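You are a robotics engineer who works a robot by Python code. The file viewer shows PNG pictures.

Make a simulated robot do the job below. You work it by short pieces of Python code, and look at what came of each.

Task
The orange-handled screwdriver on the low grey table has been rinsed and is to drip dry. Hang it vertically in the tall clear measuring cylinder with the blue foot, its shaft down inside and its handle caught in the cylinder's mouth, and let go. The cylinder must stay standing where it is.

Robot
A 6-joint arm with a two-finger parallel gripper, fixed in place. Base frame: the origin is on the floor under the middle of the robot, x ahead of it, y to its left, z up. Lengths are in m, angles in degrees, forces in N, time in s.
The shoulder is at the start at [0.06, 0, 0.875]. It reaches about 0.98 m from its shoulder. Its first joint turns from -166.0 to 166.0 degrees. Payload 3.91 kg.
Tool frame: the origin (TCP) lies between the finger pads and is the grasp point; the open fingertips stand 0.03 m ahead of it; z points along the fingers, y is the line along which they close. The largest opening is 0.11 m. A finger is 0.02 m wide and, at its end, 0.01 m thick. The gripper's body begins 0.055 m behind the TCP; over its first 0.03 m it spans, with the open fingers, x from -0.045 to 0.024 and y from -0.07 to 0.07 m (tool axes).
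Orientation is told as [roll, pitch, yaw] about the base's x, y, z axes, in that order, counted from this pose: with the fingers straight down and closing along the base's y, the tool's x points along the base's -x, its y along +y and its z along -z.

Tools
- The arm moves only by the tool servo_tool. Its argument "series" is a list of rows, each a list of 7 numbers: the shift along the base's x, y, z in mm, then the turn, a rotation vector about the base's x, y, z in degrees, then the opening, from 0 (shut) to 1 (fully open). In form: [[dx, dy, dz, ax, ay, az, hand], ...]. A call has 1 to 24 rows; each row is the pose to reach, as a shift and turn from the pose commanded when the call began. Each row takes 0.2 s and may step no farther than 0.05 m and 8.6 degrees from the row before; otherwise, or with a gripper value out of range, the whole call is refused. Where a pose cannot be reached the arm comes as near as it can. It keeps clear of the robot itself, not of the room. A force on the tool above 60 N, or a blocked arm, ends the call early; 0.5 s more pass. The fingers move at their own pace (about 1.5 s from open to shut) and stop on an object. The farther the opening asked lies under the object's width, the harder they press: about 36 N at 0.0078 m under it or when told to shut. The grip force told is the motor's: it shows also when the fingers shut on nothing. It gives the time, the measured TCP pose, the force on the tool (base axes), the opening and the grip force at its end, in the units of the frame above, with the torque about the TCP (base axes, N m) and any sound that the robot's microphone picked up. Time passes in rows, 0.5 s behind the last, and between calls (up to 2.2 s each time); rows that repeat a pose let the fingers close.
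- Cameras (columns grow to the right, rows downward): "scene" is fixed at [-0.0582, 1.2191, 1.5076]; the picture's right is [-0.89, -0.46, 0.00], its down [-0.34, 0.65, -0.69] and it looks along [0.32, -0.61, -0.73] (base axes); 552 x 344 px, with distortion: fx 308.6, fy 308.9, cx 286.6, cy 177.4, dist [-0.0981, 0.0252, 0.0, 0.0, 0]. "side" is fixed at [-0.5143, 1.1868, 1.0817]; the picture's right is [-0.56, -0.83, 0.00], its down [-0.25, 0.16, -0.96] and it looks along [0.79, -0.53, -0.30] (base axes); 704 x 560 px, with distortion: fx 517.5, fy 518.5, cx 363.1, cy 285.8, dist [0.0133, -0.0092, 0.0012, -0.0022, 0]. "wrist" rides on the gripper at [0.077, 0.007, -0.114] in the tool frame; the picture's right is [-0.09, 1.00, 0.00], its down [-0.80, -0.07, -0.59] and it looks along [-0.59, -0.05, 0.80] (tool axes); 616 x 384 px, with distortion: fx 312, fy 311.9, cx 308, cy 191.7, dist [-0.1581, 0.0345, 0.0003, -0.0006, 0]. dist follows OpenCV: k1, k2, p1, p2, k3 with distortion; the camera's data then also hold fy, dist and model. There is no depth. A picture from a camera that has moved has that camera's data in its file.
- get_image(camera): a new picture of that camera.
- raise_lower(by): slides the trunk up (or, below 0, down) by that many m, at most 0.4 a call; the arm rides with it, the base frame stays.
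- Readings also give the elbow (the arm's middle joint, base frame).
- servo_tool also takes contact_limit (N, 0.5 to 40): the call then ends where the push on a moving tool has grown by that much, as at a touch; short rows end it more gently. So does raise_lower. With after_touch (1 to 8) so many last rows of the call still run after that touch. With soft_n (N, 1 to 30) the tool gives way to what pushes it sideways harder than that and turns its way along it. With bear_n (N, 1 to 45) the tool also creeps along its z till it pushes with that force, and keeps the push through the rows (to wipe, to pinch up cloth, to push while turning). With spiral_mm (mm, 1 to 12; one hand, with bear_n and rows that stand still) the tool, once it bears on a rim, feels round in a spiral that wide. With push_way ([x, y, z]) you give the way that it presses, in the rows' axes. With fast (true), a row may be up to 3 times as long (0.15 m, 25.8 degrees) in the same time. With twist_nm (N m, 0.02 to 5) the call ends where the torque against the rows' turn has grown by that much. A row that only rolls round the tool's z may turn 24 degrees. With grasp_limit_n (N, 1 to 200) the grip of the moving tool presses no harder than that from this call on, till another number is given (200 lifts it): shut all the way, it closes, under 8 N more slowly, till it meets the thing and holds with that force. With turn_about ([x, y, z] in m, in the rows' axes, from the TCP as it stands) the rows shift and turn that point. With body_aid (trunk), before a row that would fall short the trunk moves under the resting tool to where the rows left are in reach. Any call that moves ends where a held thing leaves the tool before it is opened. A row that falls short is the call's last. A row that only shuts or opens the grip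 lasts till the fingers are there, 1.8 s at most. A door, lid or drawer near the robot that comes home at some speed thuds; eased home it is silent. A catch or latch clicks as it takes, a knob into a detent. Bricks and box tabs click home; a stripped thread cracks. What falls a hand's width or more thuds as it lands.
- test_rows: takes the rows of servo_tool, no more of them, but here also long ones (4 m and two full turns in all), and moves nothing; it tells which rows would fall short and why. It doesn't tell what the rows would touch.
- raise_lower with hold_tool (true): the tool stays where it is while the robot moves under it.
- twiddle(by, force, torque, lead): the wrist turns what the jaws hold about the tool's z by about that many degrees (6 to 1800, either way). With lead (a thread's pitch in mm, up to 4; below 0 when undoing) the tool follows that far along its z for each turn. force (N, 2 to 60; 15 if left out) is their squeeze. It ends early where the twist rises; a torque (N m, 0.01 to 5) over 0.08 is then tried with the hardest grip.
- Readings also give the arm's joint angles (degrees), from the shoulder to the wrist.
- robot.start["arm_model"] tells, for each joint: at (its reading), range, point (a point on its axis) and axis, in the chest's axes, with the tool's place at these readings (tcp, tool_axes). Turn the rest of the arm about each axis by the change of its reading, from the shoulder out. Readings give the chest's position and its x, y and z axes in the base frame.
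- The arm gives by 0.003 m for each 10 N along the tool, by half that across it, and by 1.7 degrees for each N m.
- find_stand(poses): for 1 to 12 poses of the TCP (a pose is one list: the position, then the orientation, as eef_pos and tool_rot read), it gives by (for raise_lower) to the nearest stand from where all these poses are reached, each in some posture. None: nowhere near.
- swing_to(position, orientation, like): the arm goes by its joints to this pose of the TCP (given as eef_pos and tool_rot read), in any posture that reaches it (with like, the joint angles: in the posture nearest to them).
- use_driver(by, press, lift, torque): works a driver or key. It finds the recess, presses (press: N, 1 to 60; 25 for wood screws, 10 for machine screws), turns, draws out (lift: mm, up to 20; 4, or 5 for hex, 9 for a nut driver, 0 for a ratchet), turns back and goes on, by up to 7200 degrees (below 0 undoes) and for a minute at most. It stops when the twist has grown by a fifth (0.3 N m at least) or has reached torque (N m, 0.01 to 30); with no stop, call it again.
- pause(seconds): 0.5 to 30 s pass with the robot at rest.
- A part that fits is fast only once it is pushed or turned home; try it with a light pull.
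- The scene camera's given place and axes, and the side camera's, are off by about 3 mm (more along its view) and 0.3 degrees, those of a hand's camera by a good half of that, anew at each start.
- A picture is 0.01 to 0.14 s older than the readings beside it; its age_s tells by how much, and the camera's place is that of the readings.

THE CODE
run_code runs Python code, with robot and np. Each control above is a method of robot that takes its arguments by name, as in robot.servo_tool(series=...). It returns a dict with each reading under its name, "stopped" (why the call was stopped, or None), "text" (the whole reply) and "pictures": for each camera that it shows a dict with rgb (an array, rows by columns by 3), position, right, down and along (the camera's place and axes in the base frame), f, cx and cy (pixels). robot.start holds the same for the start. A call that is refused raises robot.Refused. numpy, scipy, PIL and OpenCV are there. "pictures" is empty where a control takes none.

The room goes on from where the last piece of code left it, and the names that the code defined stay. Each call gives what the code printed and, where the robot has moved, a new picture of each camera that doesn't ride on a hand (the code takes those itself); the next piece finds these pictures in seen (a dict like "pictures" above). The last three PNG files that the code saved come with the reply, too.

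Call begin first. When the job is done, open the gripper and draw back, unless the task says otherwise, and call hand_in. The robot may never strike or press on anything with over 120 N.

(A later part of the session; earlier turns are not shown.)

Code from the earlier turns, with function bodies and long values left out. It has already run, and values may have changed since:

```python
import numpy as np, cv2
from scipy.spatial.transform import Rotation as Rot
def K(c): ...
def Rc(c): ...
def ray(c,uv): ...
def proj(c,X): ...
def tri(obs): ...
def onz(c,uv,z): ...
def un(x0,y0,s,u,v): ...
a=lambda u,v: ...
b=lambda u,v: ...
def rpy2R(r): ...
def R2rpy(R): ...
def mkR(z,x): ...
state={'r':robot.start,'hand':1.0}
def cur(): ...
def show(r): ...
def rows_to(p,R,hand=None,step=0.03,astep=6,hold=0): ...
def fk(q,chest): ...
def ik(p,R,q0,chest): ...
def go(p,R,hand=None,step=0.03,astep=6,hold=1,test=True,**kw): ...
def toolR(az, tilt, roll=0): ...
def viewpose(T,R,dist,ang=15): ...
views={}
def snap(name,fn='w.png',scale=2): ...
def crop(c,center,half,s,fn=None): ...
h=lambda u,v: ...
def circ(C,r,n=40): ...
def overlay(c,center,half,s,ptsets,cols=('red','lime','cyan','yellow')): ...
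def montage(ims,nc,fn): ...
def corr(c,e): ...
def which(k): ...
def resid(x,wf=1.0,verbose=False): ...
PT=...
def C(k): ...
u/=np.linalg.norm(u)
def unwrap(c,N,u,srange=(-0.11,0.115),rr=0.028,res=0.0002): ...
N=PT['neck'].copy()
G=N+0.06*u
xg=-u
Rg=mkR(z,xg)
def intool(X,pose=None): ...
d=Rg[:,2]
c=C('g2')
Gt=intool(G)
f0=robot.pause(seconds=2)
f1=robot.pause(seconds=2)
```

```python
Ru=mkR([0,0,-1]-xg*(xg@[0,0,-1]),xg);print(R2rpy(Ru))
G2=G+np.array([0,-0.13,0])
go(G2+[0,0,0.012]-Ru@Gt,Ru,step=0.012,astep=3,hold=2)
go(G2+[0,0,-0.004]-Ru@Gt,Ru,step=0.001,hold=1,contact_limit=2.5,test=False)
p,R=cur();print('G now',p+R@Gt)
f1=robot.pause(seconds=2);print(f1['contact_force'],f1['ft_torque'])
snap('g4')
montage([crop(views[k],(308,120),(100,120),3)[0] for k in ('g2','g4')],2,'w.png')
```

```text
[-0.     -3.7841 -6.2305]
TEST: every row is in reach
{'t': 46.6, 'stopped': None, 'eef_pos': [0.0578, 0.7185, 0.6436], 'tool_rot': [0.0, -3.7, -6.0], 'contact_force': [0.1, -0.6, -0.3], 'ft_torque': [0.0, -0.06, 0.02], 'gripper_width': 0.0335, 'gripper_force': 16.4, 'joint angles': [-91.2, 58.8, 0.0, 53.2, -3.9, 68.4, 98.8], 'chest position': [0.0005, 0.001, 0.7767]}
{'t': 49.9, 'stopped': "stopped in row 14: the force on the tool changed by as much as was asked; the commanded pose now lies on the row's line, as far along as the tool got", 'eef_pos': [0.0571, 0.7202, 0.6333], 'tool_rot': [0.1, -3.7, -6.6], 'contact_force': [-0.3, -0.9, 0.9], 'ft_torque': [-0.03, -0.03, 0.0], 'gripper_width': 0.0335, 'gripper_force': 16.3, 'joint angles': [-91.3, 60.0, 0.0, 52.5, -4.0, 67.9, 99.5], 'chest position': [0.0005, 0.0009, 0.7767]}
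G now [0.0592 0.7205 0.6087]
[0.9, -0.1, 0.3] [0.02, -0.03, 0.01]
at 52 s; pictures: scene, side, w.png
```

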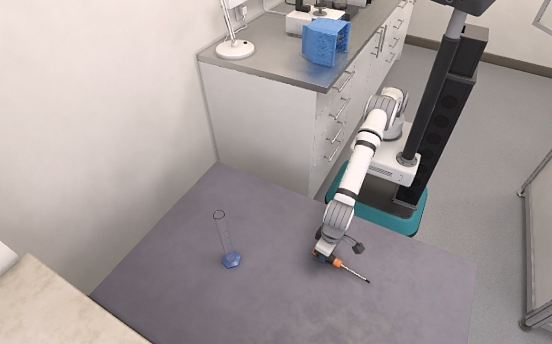

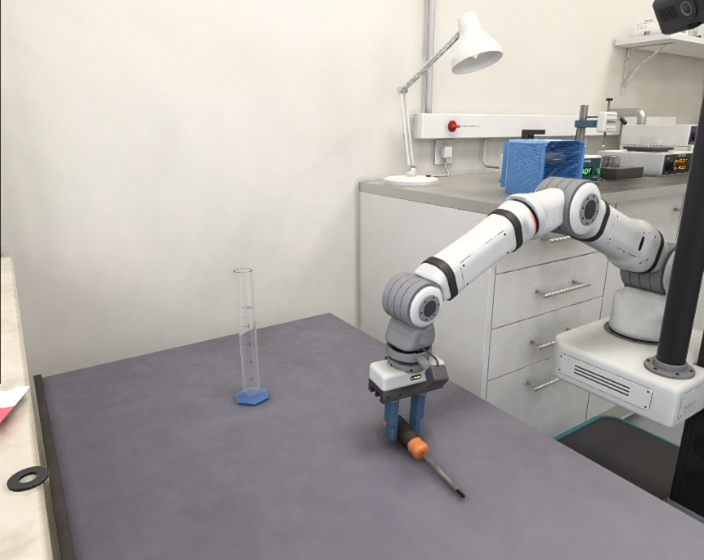

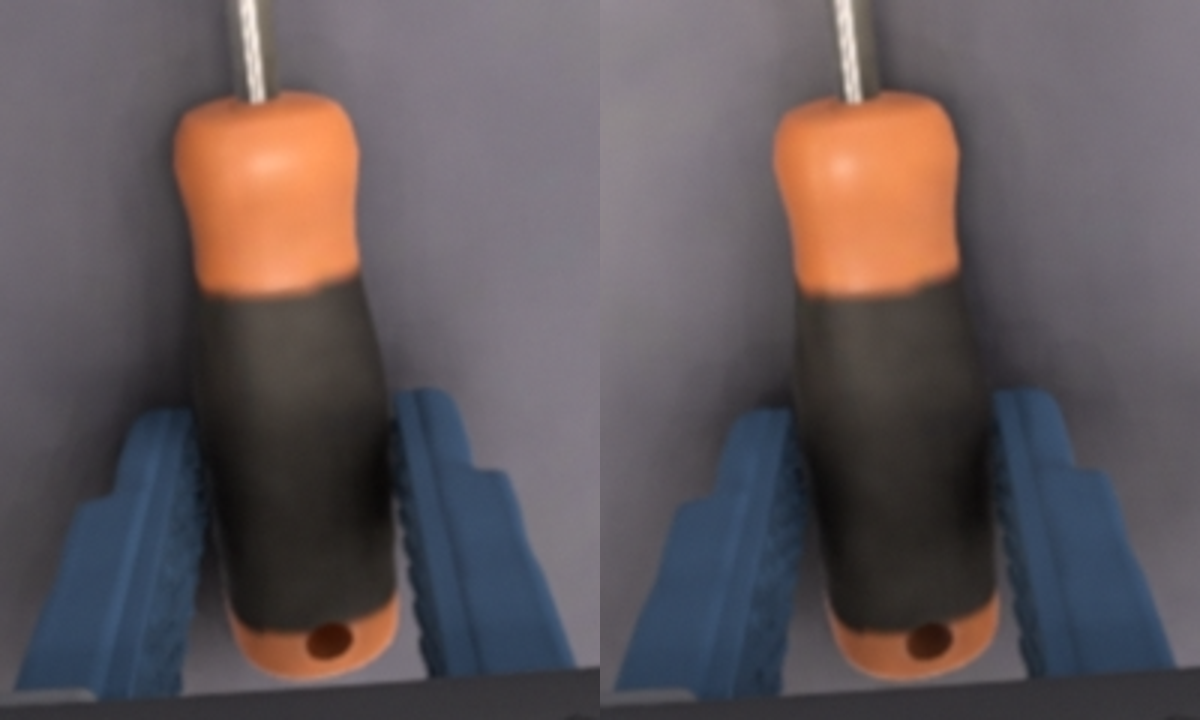

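```python
p,R=cur();G2=p+R@Gt
state['hand']=0.040/0.11
show(robot.servo_tool(series=[[0,0,0,0,0,0,state['hand']]]*4))
snap('g5')
go(G2-0.0165*Ru[:,2],Ru,step=0.001,hold=2,contact_limit=3,test=False)
print(intool(G2))
snap('g6')
state['hand']=0.0
show(robot.servo_tool(series=[[0,0,0,0,0,0,0]]*5,grasp_limit_n=30))
Gt=intool(G2);print(Gt)
snap('g7')
montage([crop(views[k],(308,120),(80,120),3)[0] for k in ('g5','g6','g7')],3,'w.png')
```

```text
{'t': 53.0, 'stopped': None, 'eef_pos': [0.057, 0.7203, 0.633], 'tool_rot': [0.1, -3.7, -6.6], 'contact_force': [-1.0, 0.5, 0.5], 'ft_torque': [0.02, 0.02, -0.02], 'gripper_width': 0.0403, 'gripper_force': 0.1, 'joint angles': [-91.3, 60.0, 0.0, 52.5, -4.0, 67.9, 99.5], 'chest position': [0.0005, 0.0009, 0.7767]}
{'t': 55.2, 'stopped': None, 'eef_pos': [0.0576, 0.7209, 0.6256], 'tool_rot': [0.1, -3.6, -6.2], 'contact_force': [-0.8, 0.4, -0.1], 'ft_torque': [0.02, 0.01, 0.01], 'gripper_width': 0.0403, 'gripper_force': 0.0, 'joint angles': [-91.2, 60.5, 0.0, 52.7, -4.0, 67.1, 98.9], 'chest position': [0.0004, 0.0009, 0.7767]}
[-0.0005 -0.0002  0.0169]
{'t': 56.9, 'stopped': None, 'eef_pos': [0.0575, 0.721, 0.6253], 'tool_rot': [0.1, -3.7, -6.2], 'contact_force': [0.2, 0.2, 1.4], 'ft_torque': [-0.03, -0.01, 0.01], 'gripper_width': 0.0327, 'gripper_force': 27.2, 'joint angles': [-91.2, 60.6, 0.0, 52.6, -4.1, 67.2, 98.9], 'chest position': [0.0005, 0.0009, 0.7767]}
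[-0.0006 -0.0003  0.0166]
at 57 s; pictures: scene, side, w.png
```

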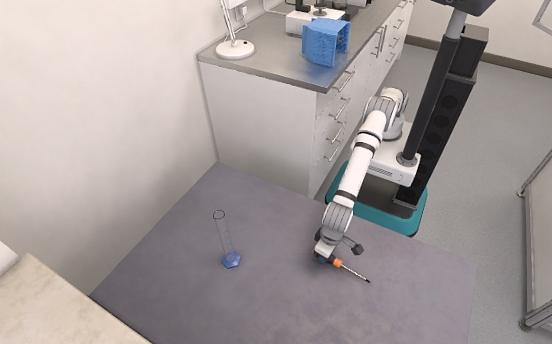

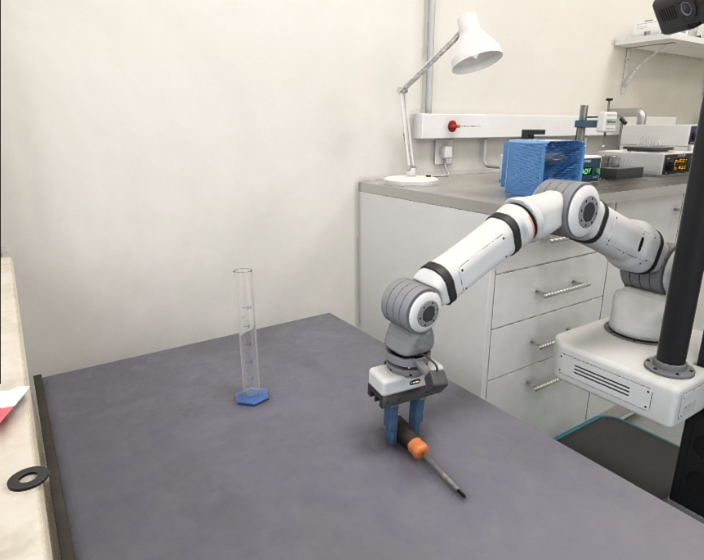

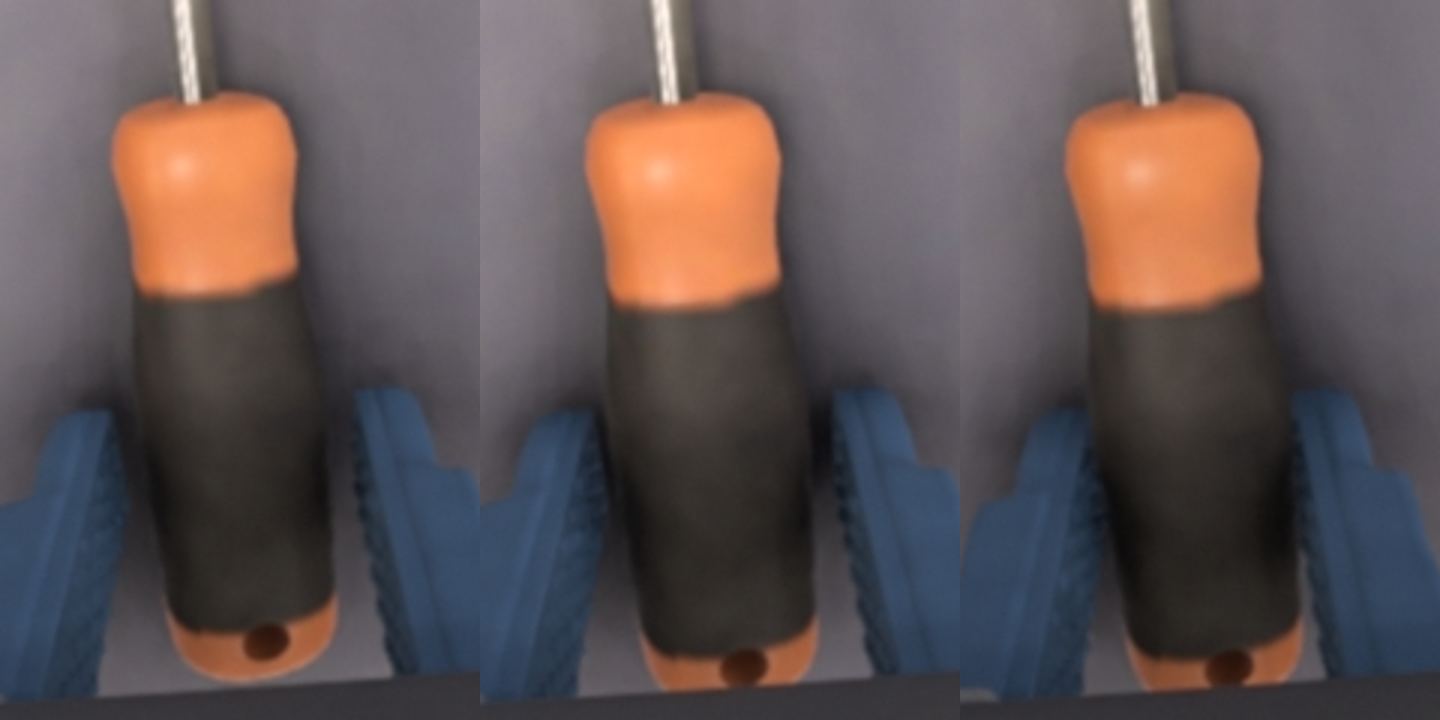

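```python
p,R=cur()
go(p+[0,0,0.03],R,step=0.006,hold=0,test=False)
go(p+[0,-0.02,0.17],R,step=0.02,hold=1)
show(robot.raise_lower(by=0.2))
ch=np.array(state['r']['chest position'])
Mx=PT['mouth'].copy()
azp=np.degrees(np.arctan2(Mx[1],Mx[0]-0.06));print(azp)
Rp=toolR(azp,90,0)
for zz in (1.04,0.97,0.89):
    print(zz,ik(np.array([Mx[0],Mx[1],zz])-0.0166*Rp[:,2],Rp,[-73,45,0,60,0,-25,0],ch))
Rm_=toolR(88,90,0);pm=np.array([0.06,0,1.05])+0.84*Rm_[:,2]
qm,err=ik(pm,Rm_,[-88,45,0,60,0,-25,0],ch);print(pm,qm,err)
q0=np.array(state['r']['joint angles'])
for t in np.linspace(0,1,6):
    pp,RR,_=fk(q0+(qm-q0)*t,ch);print(pp,pp+RR@[0.162,0,0.0166])
```

```text
{'t': 58.4, 'stopped': None, 'eef_pos': [0.0575, 0.7213, 0.6552], 'tool_rot': [0.2, -3.7, -6.2], 'contact_force': [-0.4, 0.0, -1.0], 'ft_torque': [-0.01, -0.02, 0.0], 'gripper_width': 0.0335, 'gripper_force': 0.1, 'joint angles': [-91.2, 58.7, 0.0, 51.6, -4.0, 70.1, 98.7], 'chest position': [0.0005, 0.0008, 0.7767]}
TEST: every row is in reach
{'t': 59.5, 'stopped': 'stopped in row 4: the held thing left the tool; the commanded pose is now the measured one', 'eef_pos': [0.0573, 0.7161, 0.6924], 'tool_rot': [0.2, -3.7, -6.2], 'contact_force': [-0.6, -0.9, 0.8], 'ft_torque': [0.02, 0.02, -0.03], 'gripper_width': 0.0, 'gripper_force': 4.9, 'joint angles': [-91.3, 55.7, 0.0, 51.9, -3.9, 72.7, 98.6], 'chest position': [0.0004, -0.0009, 0.778]}
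{'t': 62.5, 'stopped': None, 'eef_pos': [0.0585, 0.714, 0.889], 'tool_rot': [0.2, -3.7, -6.2], 'contact_force': [0.6, -0.3, 0.8], 'ft_torque': [-0.01, 0.0, 0.0], 'gripper_width': 0.0, 'gripper_force': 5.8, 'joint angles': [-91.2, 55.6, 0.0, 51.9, -3.9, 72.9, 98.5], 'chest position': [-0.0005, -0.0, 0.9745]}
72.97649791024617
1.04 (array([-72.9,  53.6,   0. ,  64.7,  -0.1, -28.2,   0.1]), 0.0)
0.97 (array([-72.9,  58.9,   0. ,  65.7,  -0.1, -34.6,   0.1]), 0.0)
0.89 (array([-72.9,  66.4,   0. ,  64. ,  -0.1, -40.3,   0. ]), 0.0)
[0.0893 0.8395 1.05  ] [-88.   45.1   0.   79.8  -0.1 -34.9   0.1] 0.0
[0.0579 0.7144 0.8898] [-0.1018  0.7316  0.8627]
[0.0608 0.7653 0.8901] [-0.0958  0.7358  0.8566]
[0.0648 0.8084 0.9097] [-0.0708  0.7485  0.8425]
[0.0708 0.8378 0.946 ] [-0.0293  0.7773  0.8327]
[0.0789 0.8492 0.9946] [0.0256 0.8185 0.8438]
[0.0886 0.8395 1.0496] [0.0891 0.8561 0.8876]
at 63 s; pictures: scene, side
```

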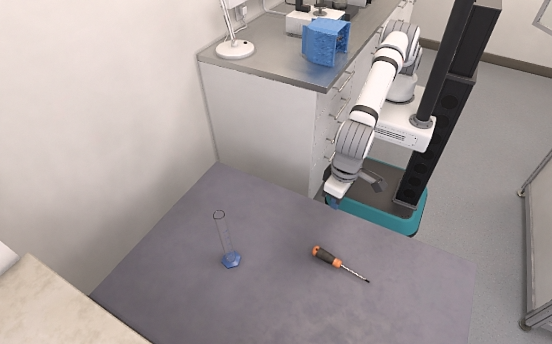

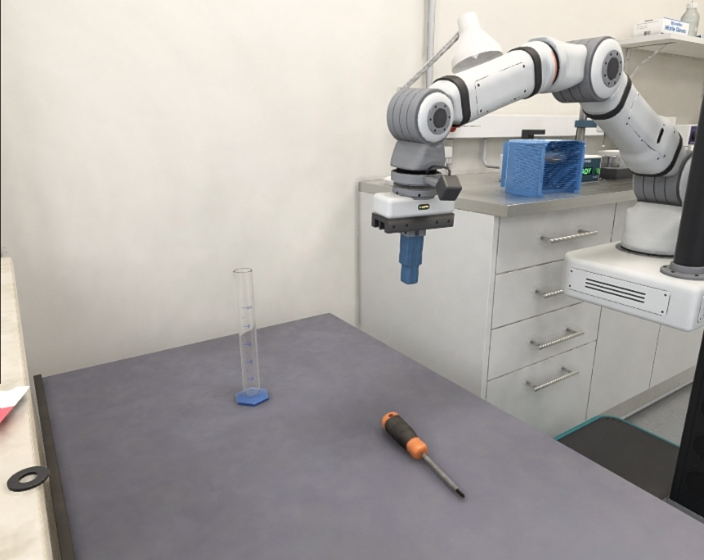

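```python
print(state['r']['text'])
state['hand']=0.6
r=show(robot.servo_tool(series=[[0,0,0,0,0,0,0.6]]*3))
r=show(robot.raise_lower(by=-0.18));print(r['text'])
snap('h0');c=C('h0')
N2=G2-0.06*u
montage([overlay(c,(308,120),(150,120),4,[np.array([N2+s_*u for s_ in np.arange(-0.1,0.105,0.01)])])],1,'w.png')
```

```text
t: 62.5
eef_pos: [0.0585, 0.714, 0.889]
tool_rot: [0.2, -3.7, -6.2]
contact_force: [0.6, -0.3, 0.8]
ft_torque: [-0.01, 0.0, 0.0]
gripper_width: 0.0
gripper_force: 5.8
joint angles: [-91.2, 55.6, 0.0, 51.9, -3.9, 72.9, 98.5]
elbow: [0.0512, 0.3497, 1.1703]
trunk travel left (down, up): [-0.403, 0.207]
chest position: [-0.0005, -0.0, 0.9745]
chest axes: [[1.0, 0.0, 0.0001], [0.0, 1.0, 0.0], [-0.0001, 0.0, 1.0]]
{'t': 64.1, 'stopped': None, 'eef_pos': [0.0584, 0.7144, 0.889], 'tool_rot': [0.2, -3.7, -6.2], 'contact_force': [-0.2, -1.0, -0.1], 'ft_torque': [0.02, 0.01, 0.01], 'gripper_width': 0.0664, 'gripper_force': 0.1, 'joint angles': [-91.3, 55.7, 0.0, 51.7, -3.9, 72.9, 98.5], 'chest position': [-0.0005, 0.0001, 0.9746]}
{'t': 66.9, 'stopped': None, 'eef_pos': [0.0579, 0.714, 0.7114], 'tool_rot': [0.2, -3.7, -6.2], 'contact_force': [-0.8, 1.1, 0.3], 'ft_torque': [-0.02, -0.01, 0.02], 'gripper_width': 0.0664, 'gripper_force': 0.1, 'joint angles': [-91.2, 55.7, 0.0, 51.8, -4.0, 72.8, 98.5], 'chest position': [0.0003, 0.0009, 0.7976]}
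t: 66.9
eef_pos: [0.0579, 0.714, 0.7114]
tool_rot: [0.2, -3.7, -6.2]
contact_force: [-0.8, 1.1, 0.3]
ft_torque: [-0.02, -0.01, 0.02]
gripper_width: 0.0664
gripper_force: 0.1
joint angles: [-91.2, 55.7, 0.0, 51.8, -4.0, 72.8, 98.5]
elbow: [0.0528, 0.3505, 0.9915]
trunk travel left (down, up): [-0.223, 0.387]
chest position: [0.0003, 0.0009, 0.7976]
chest axes: [[1.0, 0.0, 0.0001], [0.0, 1.0, -0.0002], [-0.0001, 0.0002, 1.0]]
at 67 s; pictures: scene, side, w.png
```

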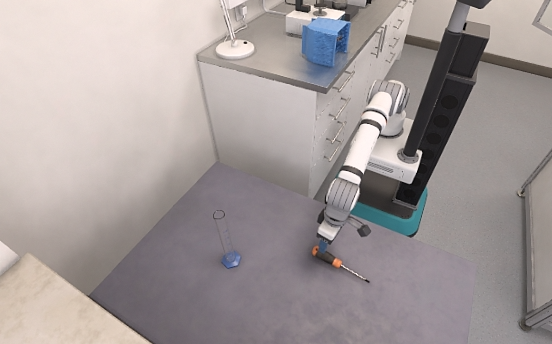

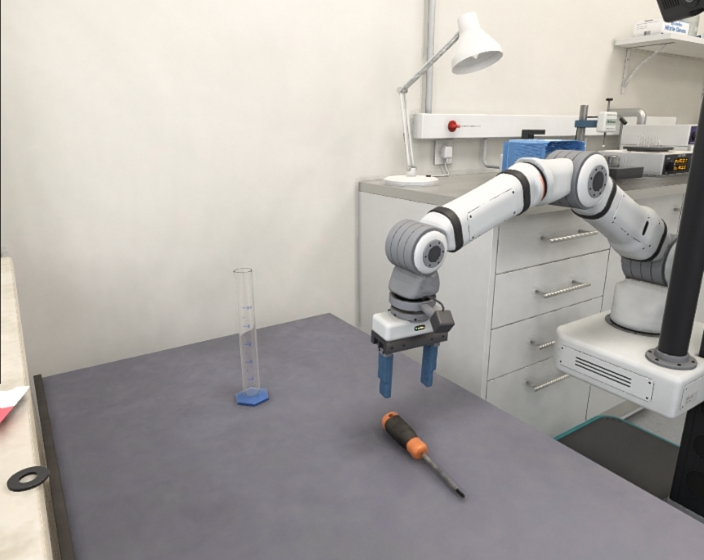

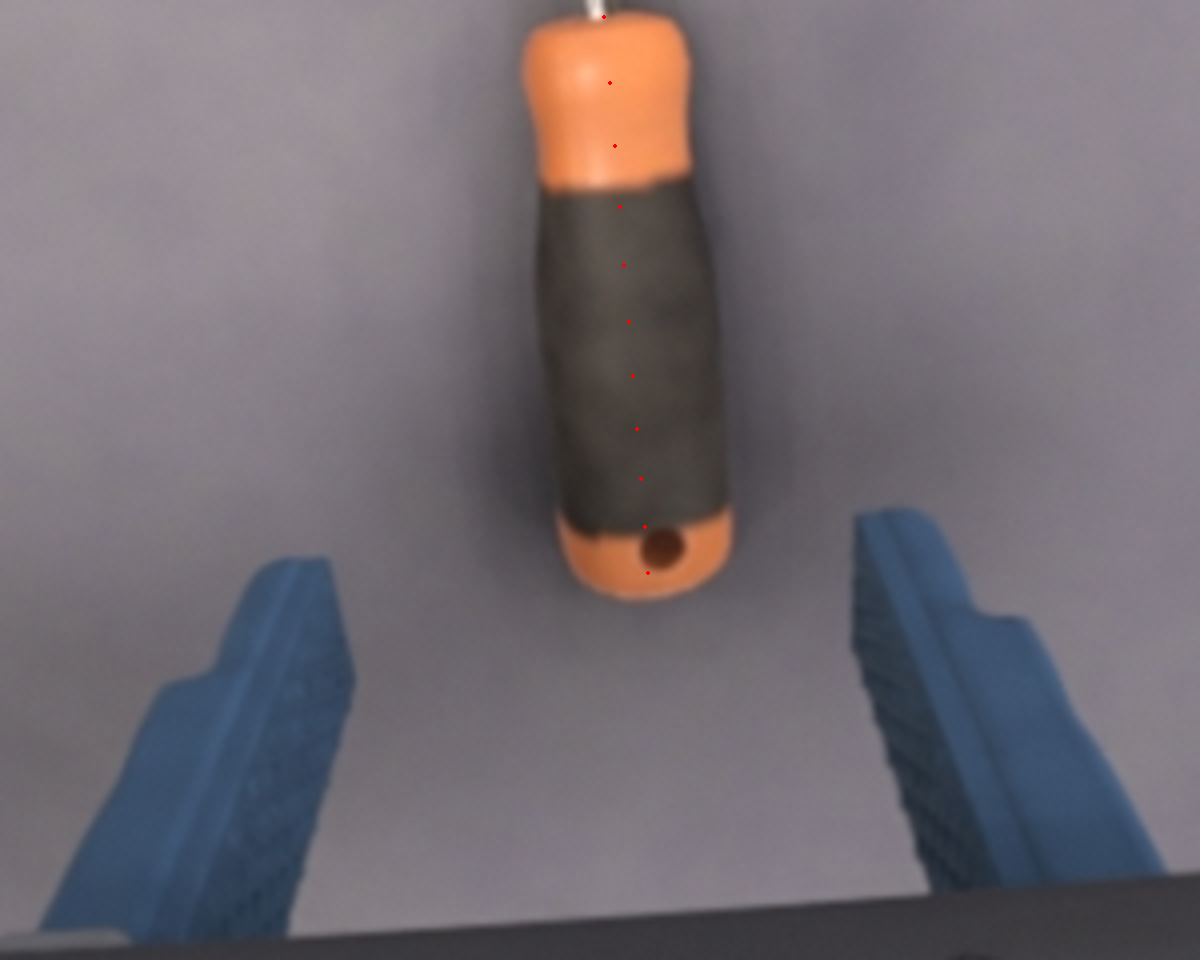

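```python
def show(r):
    state['r']=r
    print({k:r.get(k) for k in ['t','stopped','eef_pos','tool_rot','contact_force','ft_torque','gripper_width','gripper_force','joint angles']})
    extra=[k for k in r if k not in ('stopped','text','t','eef_pos','tool_rot','contact_force','ft_torque','gripper_width','gripper_force','joint angles','elbow','trunk travel left (down, up)','chest position','chest axes','pictures')]
    if extra: print('   EXTRA',{k:r[k] for k in extra})
    return r
go(G2-0.055*Ru[:,2],Ru,hand=0.046/0.11,step=0.012,hold=2,test=False)
go(G2-0.030*Ru[:,2],Ru,step=0.006,hold=1,contact_limit=4,test=False)
go(G2-0.0165*Ru[:,2],Ru,step=0.0015,hold=2,contact_limit=3,test=False)
print(intool(G2))
state['hand']=0.0
show(robot.servo_tool(series=[[0,0,0,0,0,0,0]]*6,grasp_limit_n=200))
show(robot.pause(seconds=1.5))
Gt=intool(G2);print(Gt)
snap('h1')
show(robot.servo_tool(series=[[0,0,2*k,0,0,0,0] for k in range(1,6)]+[[0,0,10,0,0,0,0]]*2))
show(robot.pause(seconds=2))
snap('h2')
montage([crop(views[k],(308,120),(80,120),3)[0] for k in ('g7','h1','h2')],3,'w.png')
```

```text
{'t': 68.5, 'stopped': None, 'eef_pos': [0.0551, 0.7226, 0.6634], 'tool_rot': [0.1, -3.7, -6.2], 'contact_force': [-0.2, -0.5, -0.1], 'ft_torque': [0.02, -0.02, -0.02], 'gripper_width': 0.0465, 'gripper_force': 0.0, 'joint angles': [-91.4, 59.8, 0.0, 51.4, -4.0, 69.3, 99.0]}
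   EXTRA {'mean force': [0.29, 0.33, -0.53], "joints allow a turn about the tool's z of": [70.0, -270.0]}
{'t': 69.9, 'stopped': None, 'eef_pos': [0.0577, 0.7199, 0.6384], 'tool_rot': [0.1, -3.7, -6.2], 'contact_force': [-0.5, -0.1, 0.6], 'ft_torque': [0.02, -0.02, 0.02], 'gripper_width': 0.0465, 'gripper_force': 0.1, 'joint angles': [-91.3, 60.9, 0.0, 53.0, -4.1, 66.5, 99.1]}
   EXTRA {"joints allow a turn about the tool's z of": [70.0, -270.0]}
{'t': 72.3, 'stopped': None, 'eef_pos': [0.0579, 0.7199, 0.6242], 'tool_rot': [-0.2, -4.1, -6.1], 'contact_force': [-0.2, 0.0, 0.1], 'ft_torque': [0.01, -0.03, 0.0], 'gripper_width': 0.0465, 'gripper_force': 0.0, 'joint angles': [-91.3, 62.2, 0.0, 52.6, -4.4, 66.1, 99.2]}
   EXTRA {'mean force': [0.18, 0.3, -0.11], "joints allow a turn about the tool's z of": [70.0, -270.0]}
[-0.0001  0.0008  0.0155]
{'t': 74.1, 'stopped': None, 'eef_pos': [0.0579, 0.7202, 0.6245], 'tool_rot': [-0.3, -4.2, -6.1], 'contact_force': [-0.6, 0.2, 0.4], 'ft_torque': [-0.03, -0.04, 0.02], 'gripper_width': 0.0327, 'gripper_force': 36.1, 'joint angles': [-91.3, 62.2, 0.0, 52.5, -4.5, 66.2, 99.3]}
   EXTRA {'mean force': [0.0, 0.07, -0.22], "joints allow a turn about the tool's z of": [70.0, -270.0]}
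{'t': 75.6, 'stopped': None, 'eef_pos': [0.0579, 0.7202, 0.6244], 'tool_rot': [-0.3, -4.2, -6.1], 'contact_force': [-0.3, 0.7, -0.2], 'ft_torque': [0.01, -0.04, 0.03], 'gripper_width': 0.0327, 'gripper_force': 35.9, 'joint angles': [-91.3, 62.2, 0.0, 52.5, -4.5, 66.2, 99.3]}
   EXTRA {'mean force': [0.14, -0.09, -0.05]}
[-0.0001  0.0005  0.0157]
{'t': 77.1, 'stopped': None, 'eef_pos': [0.0569, 0.7209, 0.6367], 'tool_rot': [-0.3, -4.2, -6.1], 'contact_force': [0.0, -0.3, -1.0], 'ft_torque': [-0.01, -0.04, -0.01], 'gripper_width': 0.0327, 'gripper_force': 36.1, 'joint angles': [-91.3, 61.6, 0.0, 52.2, -4.4, 67.1, 99.2]}
   EXTRA {'mean force': [-0.04, 0.34, -0.83], "joints allow a turn about the tool's z of": [70.0, -270.0]}
{'t': 79.1, 'stopped': None, 'eef_pos': [0.0569, 0.721, 0.6366], 'tool_rot': [-0.3, -4.2, -6.1], 'contact_force': [0.7, 0.1, -0.3], 'ft_torque': [-0.01, -0.08, 0.03], 'gripper_width': 0.0327, 'gripper_force': 36.5, 'joint angles': [-91.3, 61.6, 0.0, 52.2, -4.4, 67.1, 99.2]}
   EXTRA {'mean force': [0.12, 0.06, -0.94]}
at 79 s; pictures: scene, side, w.png
```

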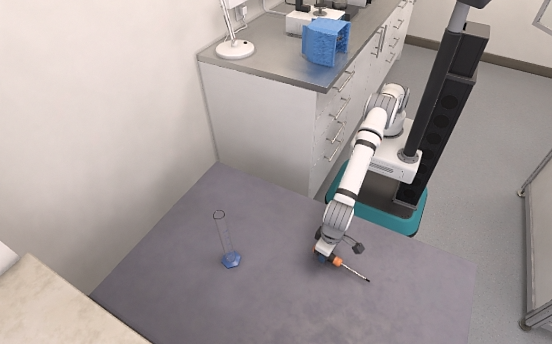

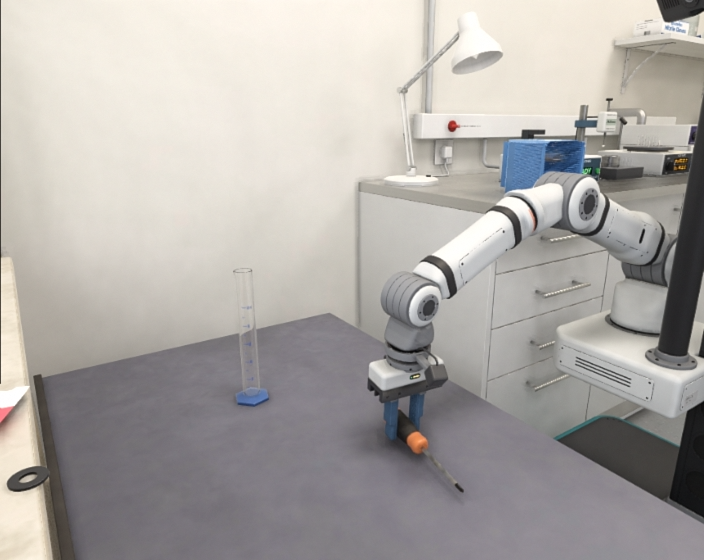

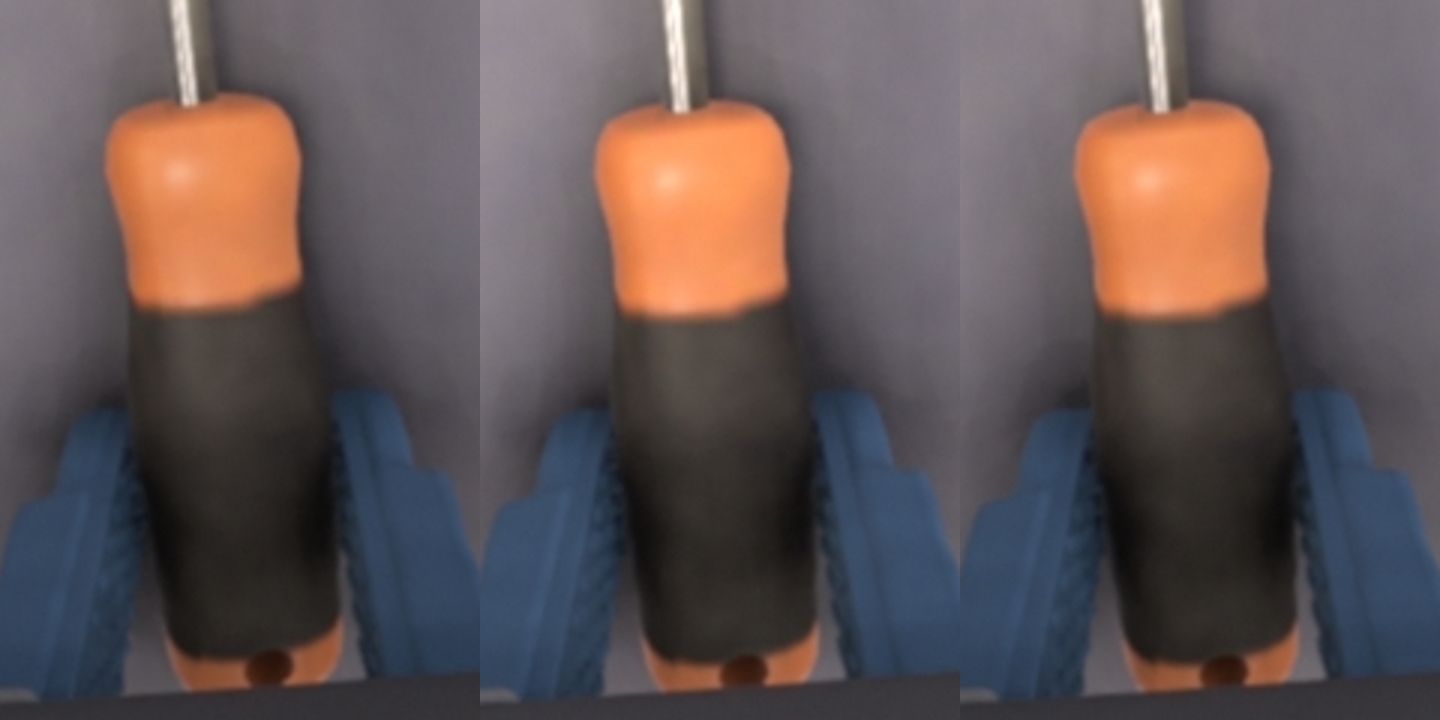

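```python
def held():
    r=state['r'];assert r['gripper_force']>25 and 0.030<r['gripper_width']<0.035 and not (r['stopped'] and 'left' in r['stopped']),'grip changed'
p,R=cur()
go(p+[0,0,0.02],R,step=0.005,hold=3,test=False);held()
go(p+[0,0,0.05],R,step=0.008,hold=3,test=False);held()
go(p+[0,-0.01,0.16],R,step=0.015,hold=2);held()
show(robot.raise_lower(by=0.18));held()
snap('h3')
montage([crop(views[k],(308,120),(80,120),3)[0] for k in ('h1','h3')],2,'w.png')
ch=np.array(state['r']['chest position'])
qm,err=ik(pm,Rm_,[-88,45,0,60,0,-25,0],ch);print(pm,qm,err)
q0=np.array(state['r']['joint angles'])
for t in np.linspace(0,1,6):
    pp,RR,_=fk(q0+(qm-q0)*t,ch);print(pp,pp+RR@[0.162,0,0.0166])
```

```text
{'t': 80.8, 'stopped': None, 'eef_pos': [0.0572, 0.721, 0.6546], 'tool_rot': [-0.3, -4.2, -6.1], 'contact_force': [0.5, 0.1, -1.0], 'ft_torque': [-0.01, -0.06, -0.02], 'gripper_width': 0.0327, 'gripper_force': 35.9, 'joint angles': [-91.4, 60.3, 0.0, 51.7, -4.4, 68.9, 99.1]}
   EXTRA {'mean force': [-0.09, 0.13, -0.74], "joints allow a turn about the tool's z of": [70.0, -270.0]}
{'t': 82.5, 'stopped': None, 'eef_pos': [0.0574, 0.7197, 0.6862], 'tool_rot': [-0.3, -4.2, -6.1], 'contact_force': [0.3, 0.8, -1.0], 'ft_torque': [0.01, -0.05, 0.05], 'gripper_width': 0.0327, 'gripper_force': 36.0, 'joint angles': [-91.4, 58.4, 0.0, 50.4, -4.3, 72.1, 98.9]}
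   EXTRA {'mean force': [0.46, -0.08, -0.99], "joints allow a turn about the tool's z of": [70.0, -270.0]}
TEST: every row is in reach
{'t': 84.6, 'stopped': None, 'eef_pos': [0.0563, 0.7118, 0.7976], 'tool_rot': [-0.3, -4.0, -6.1], 'contact_force': [0.2, -0.2, -1.3], 'ft_torque': [0.02, -0.05, 0.01], 'gripper_width': 0.0327, 'gripper_force': 35.9, 'joint angles': [-91.5, 53.0, 0.0, 43.6, -4.1, 84.2, 98.0]}
   EXTRA {'mean force': [-0.5, -0.47, -0.63], "joints allow a turn about the tool's z of": [70.0, -270.0]}
{'t': 87.3, 'stopped': None, 'eef_pos': [0.0564, 0.7116, 0.9788], 'tool_rot': [-0.3, -4.0, -6.1], 'contact_force': [0.7, -1.0, -0.2], 'ft_torque': [-0.01, -0.05, 0.01], 'gripper_width': 0.0327, 'gripper_force': 35.6, 'joint angles': [-91.5, 53.1, 0.0, 43.4, -4.1, 84.4, 98.0]}
[0.0893 0.8395 1.05  ] [-88.   45.2   0.   79.9   0.  -35.   -0. ] 0.0
[0.0563 0.7114 0.9772] [-0.1032  0.7282  0.9489]
[0.0598 0.7672 0.9585] [-0.0965  0.7369  0.9242]
[0.0641 0.813  0.9596] [-0.0709  0.7522  0.8919]
[0.0704 0.843  0.9781] [-0.029   0.7817  0.8645]
[0.0791 0.8528 1.0096] [0.0261 0.8216 0.8588]
[0.0896 0.8394 1.0489] [0.0902 0.8557 0.8869]
at 87 s; pictures: scene, side, w.png
```

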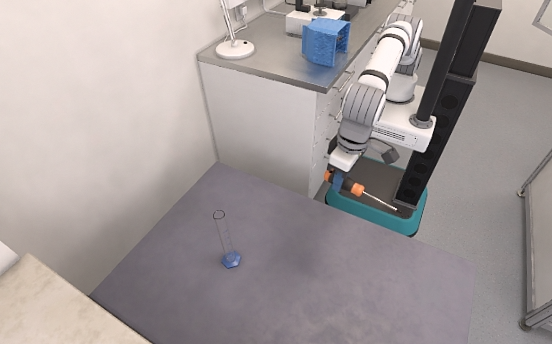

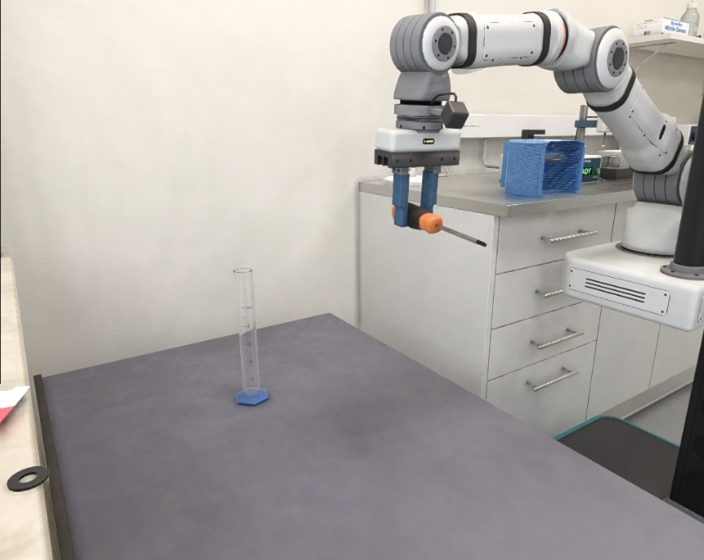

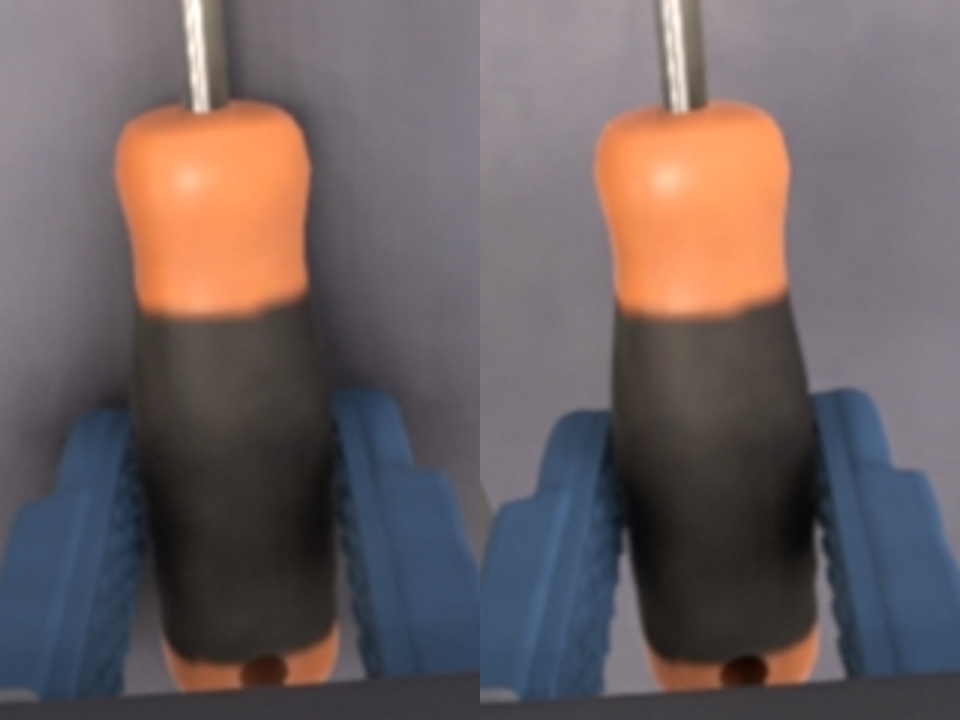

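```python
import warnings;warnings.filterwarnings('ignore')
r=show(robot.swing_to(position=[float(v) for v in pm],orientation=[0.0,-90.0,88.0],like=[float(v) for v in qm]));held()
print(cur()[1],Rm_)
snap('h4')
montage([crop(views[k],(308,120),(80,120),3)[0] for k in ('h1','h4')],2,'w.png')
```

```text
Traceback (most recent call last):
  File "code25", line 3, in <module>
    r=show(robot.swing_to(position=[float(v) for v in pm],orientation=[0.0,-90.0,88.0],like=[float(v) for v in qm]));held()
           ~~~~~~~~~~~~~~^^^^^^^^^^^^^^^^^^^^^^^^^^^^^^^^^^^^^^^^^^^^^^^^^^^^^^^^^^^^^^^^^^^^^^^^^^^^^^^^^^^^^^^^^^
Refused: it found no way there; nothing moved
at 87 s; pictures: scene, side
```

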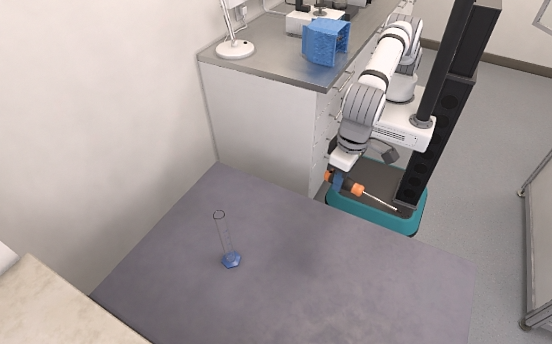

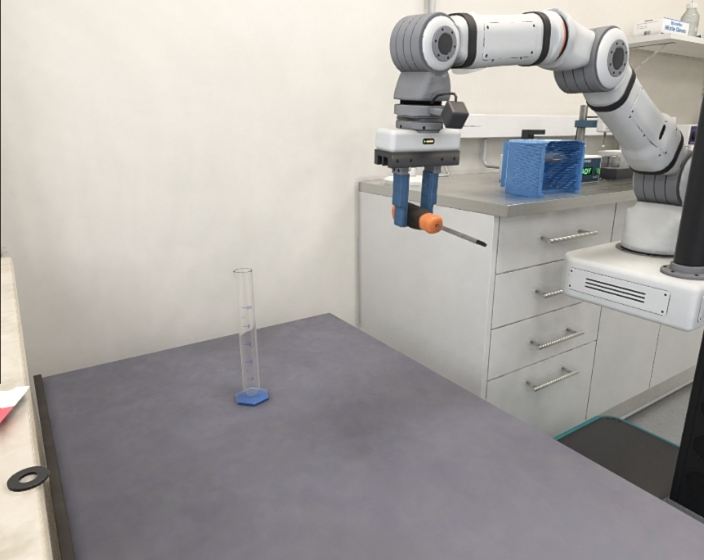

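```python
q0=np.array(state['r']['joint angles'])
def pathrows(poses,hand):
    p0,Rr=cur()
    return [[*map(float,(p-p0)*1000),*map(float,Rot.from_matrix(R@Rr.T).as_rotvec(degrees=True)),hand] for p,R in poses]
q1=np.array([-88,40,0,72,0,22,0.])
poses=[fk(q0+(q1-q0)*t,ch)[:2] for t in np.linspace(0,1,21)[1:]]
print(poses[-1][0],R2rpy(poses[-1][1]))
rows=pathrows(poses+poses[-1:],0.0)
t=robot.test_rows(series=rows);print(t['text'])
if t['text'].startswith('every row'):
    show(robot.servo_tool(series=rows));held()
    p,R=cur();q0=np.array(state['r']['joint angles'])
    qm2=qm.copy();qm2[0]=q0[0]
    poses=[fk(q0+(qm2-q0)*t,ch)[:2] for t in np.linspace(0,1,15)[1:]]
    rows=pathrows(poses+poses[-1:],0.0)
    t=robot.test_rows(series=rows);print(t['text'])
```

```text
[0.0879 0.7903 1.0122] [ -0.0064 -46.0039  88.0019]
every row is in reach
{'t': 91.7, 'stopped': None, 'eef_pos': [0.0882, 0.7895, 1.0097], 'tool_rot': [0.0, -45.8, 87.7], 'contact_force': [0.4, 0.4, -1.5], 'ft_torque': [0.04, 0.0, 0.04], 'gripper_width': 0.0327, 'gripper_force': 36.7, 'joint angles': [-88.0, 40.0, 0.0, 72.0, -0.4, 22.1, 0.6]}
   EXTRA {"joints allow a turn about the tool's z of": [170.0, -170.0]}
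every row is in reach
at 92 s; pictures: scene, side
```

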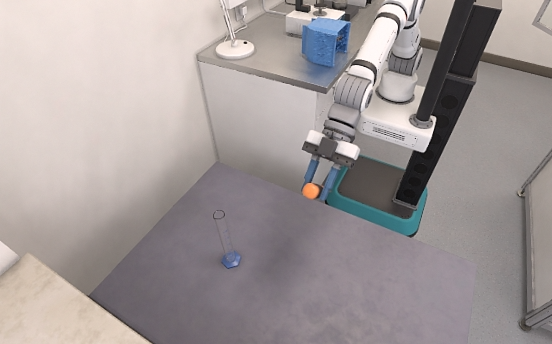

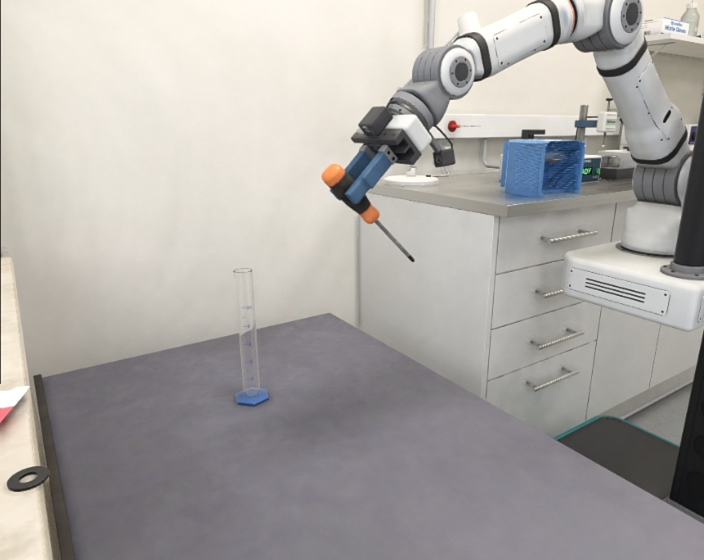

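```python
show(robot.servo_tool(series=rows));held()
print(cur()[1])
snap('h4')
montage([crop(views[k],(308,120),(80,120),3)[0] for k in ('h1','h4')],2,'w.png')
```

```text
{'t': 95.0, 'stopped': None, 'eef_pos': [0.0878, 0.8393, 1.0497], 'tool_rot': [-163.5, -89.7, -108.3], 'contact_force': [0.4, 0.2, -1.9], 'ft_torque': [0.0, -0.02, 0.0], 'gripper_width': 0.0327, 'gripper_force': 35.8, 'joint angles': [-88.0, 45.1, 0.0, 80.0, -0.4, -35.5, 0.2]}
   EXTRA {"joints allow a turn about the tool's z of": [170.0, -170.0]}
[[ 0.0016 -0.9995  0.0314]
 [ 0.005   0.0314  0.9995]
 [-1.     -0.0015  0.005 ]]
at 95 s; pictures: scene, side, w.png
```

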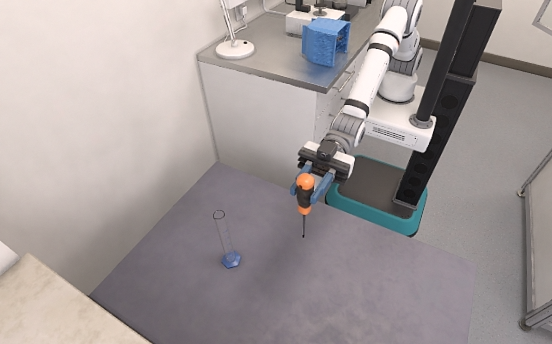

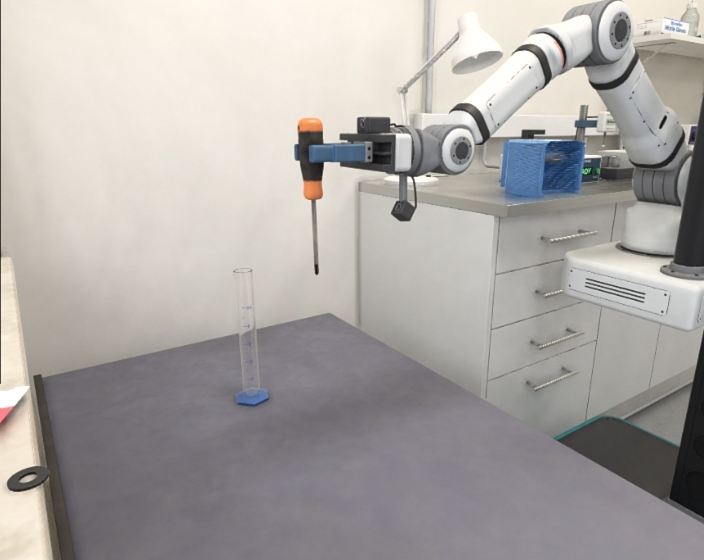

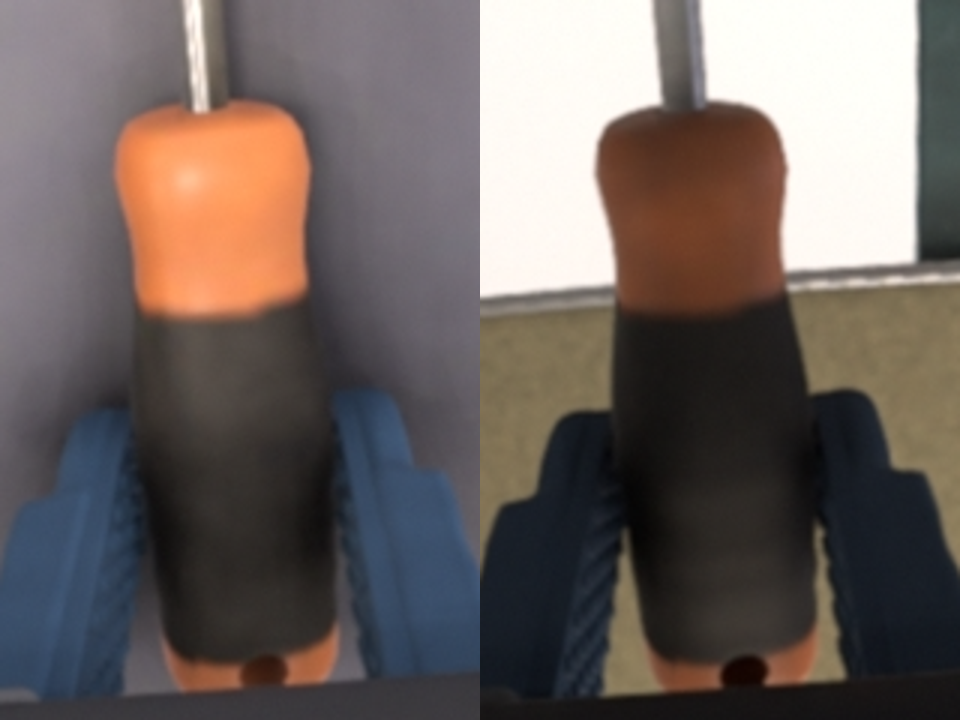

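```python
At=np.array([0,0,0.016])  # screwdriver axis in the tool frame
go(np.array([Mx[0],Mx[1],1.045])-Rp@At,Rp,step=0.02,hold=3);held()
def fixed(tag):
    for cam,pre in (('scene','S'),('side','D')):
        c=robot.get_image(camera=cam)['pictures'][cam];c['tool']=cur();views[pre+tag]=c
def model(pose=None):
    p,R=pose or cur();return np.array([p+R@(At+[s_,0,0]) for s_ in (-0.044,0,0.034,0.06,0.085,0.11,0.135,0.1617)])
def lookfixed(tag,zc=0.93,half=((45,60),(50,85)),sc=(8,6)):
    fixed(tag)
    ims=[overlay(C(k+tag),proj(C(k+tag),[Mx[0],Mx[1],zc])[0],hf,s_,[circ(Mx,0.0142,12),model()]) for k,hf,s_ in zip('SD',half,sc)]
    montage(ims,2,'a.png')
lookfixed('1',0.95)
```

```text
TEST: every row is in reach
{'t': 98.1, 'stopped': None, 'eef_pos': [0.3209, 0.8541, 1.0456], 'tool_rot': [-59.9, -89.8, 133.0], 'contact_force': [-0.1, 0.1, -1.0], 'ft_torque': [0.0, -0.03, -0.01], 'gripper_width': 0.0327, 'gripper_force': 36.3, 'joint angles': [-72.9, 53.2, 0.0, 64.4, -0.5, -27.6, 0.3]}
   EXTRA {'mean force': [-0.02, -0.32, -0.72], "joints allow a turn about the tool's z of": [170.0, -170.0]}
at 98 s; pictures: scene, side, a.png
```

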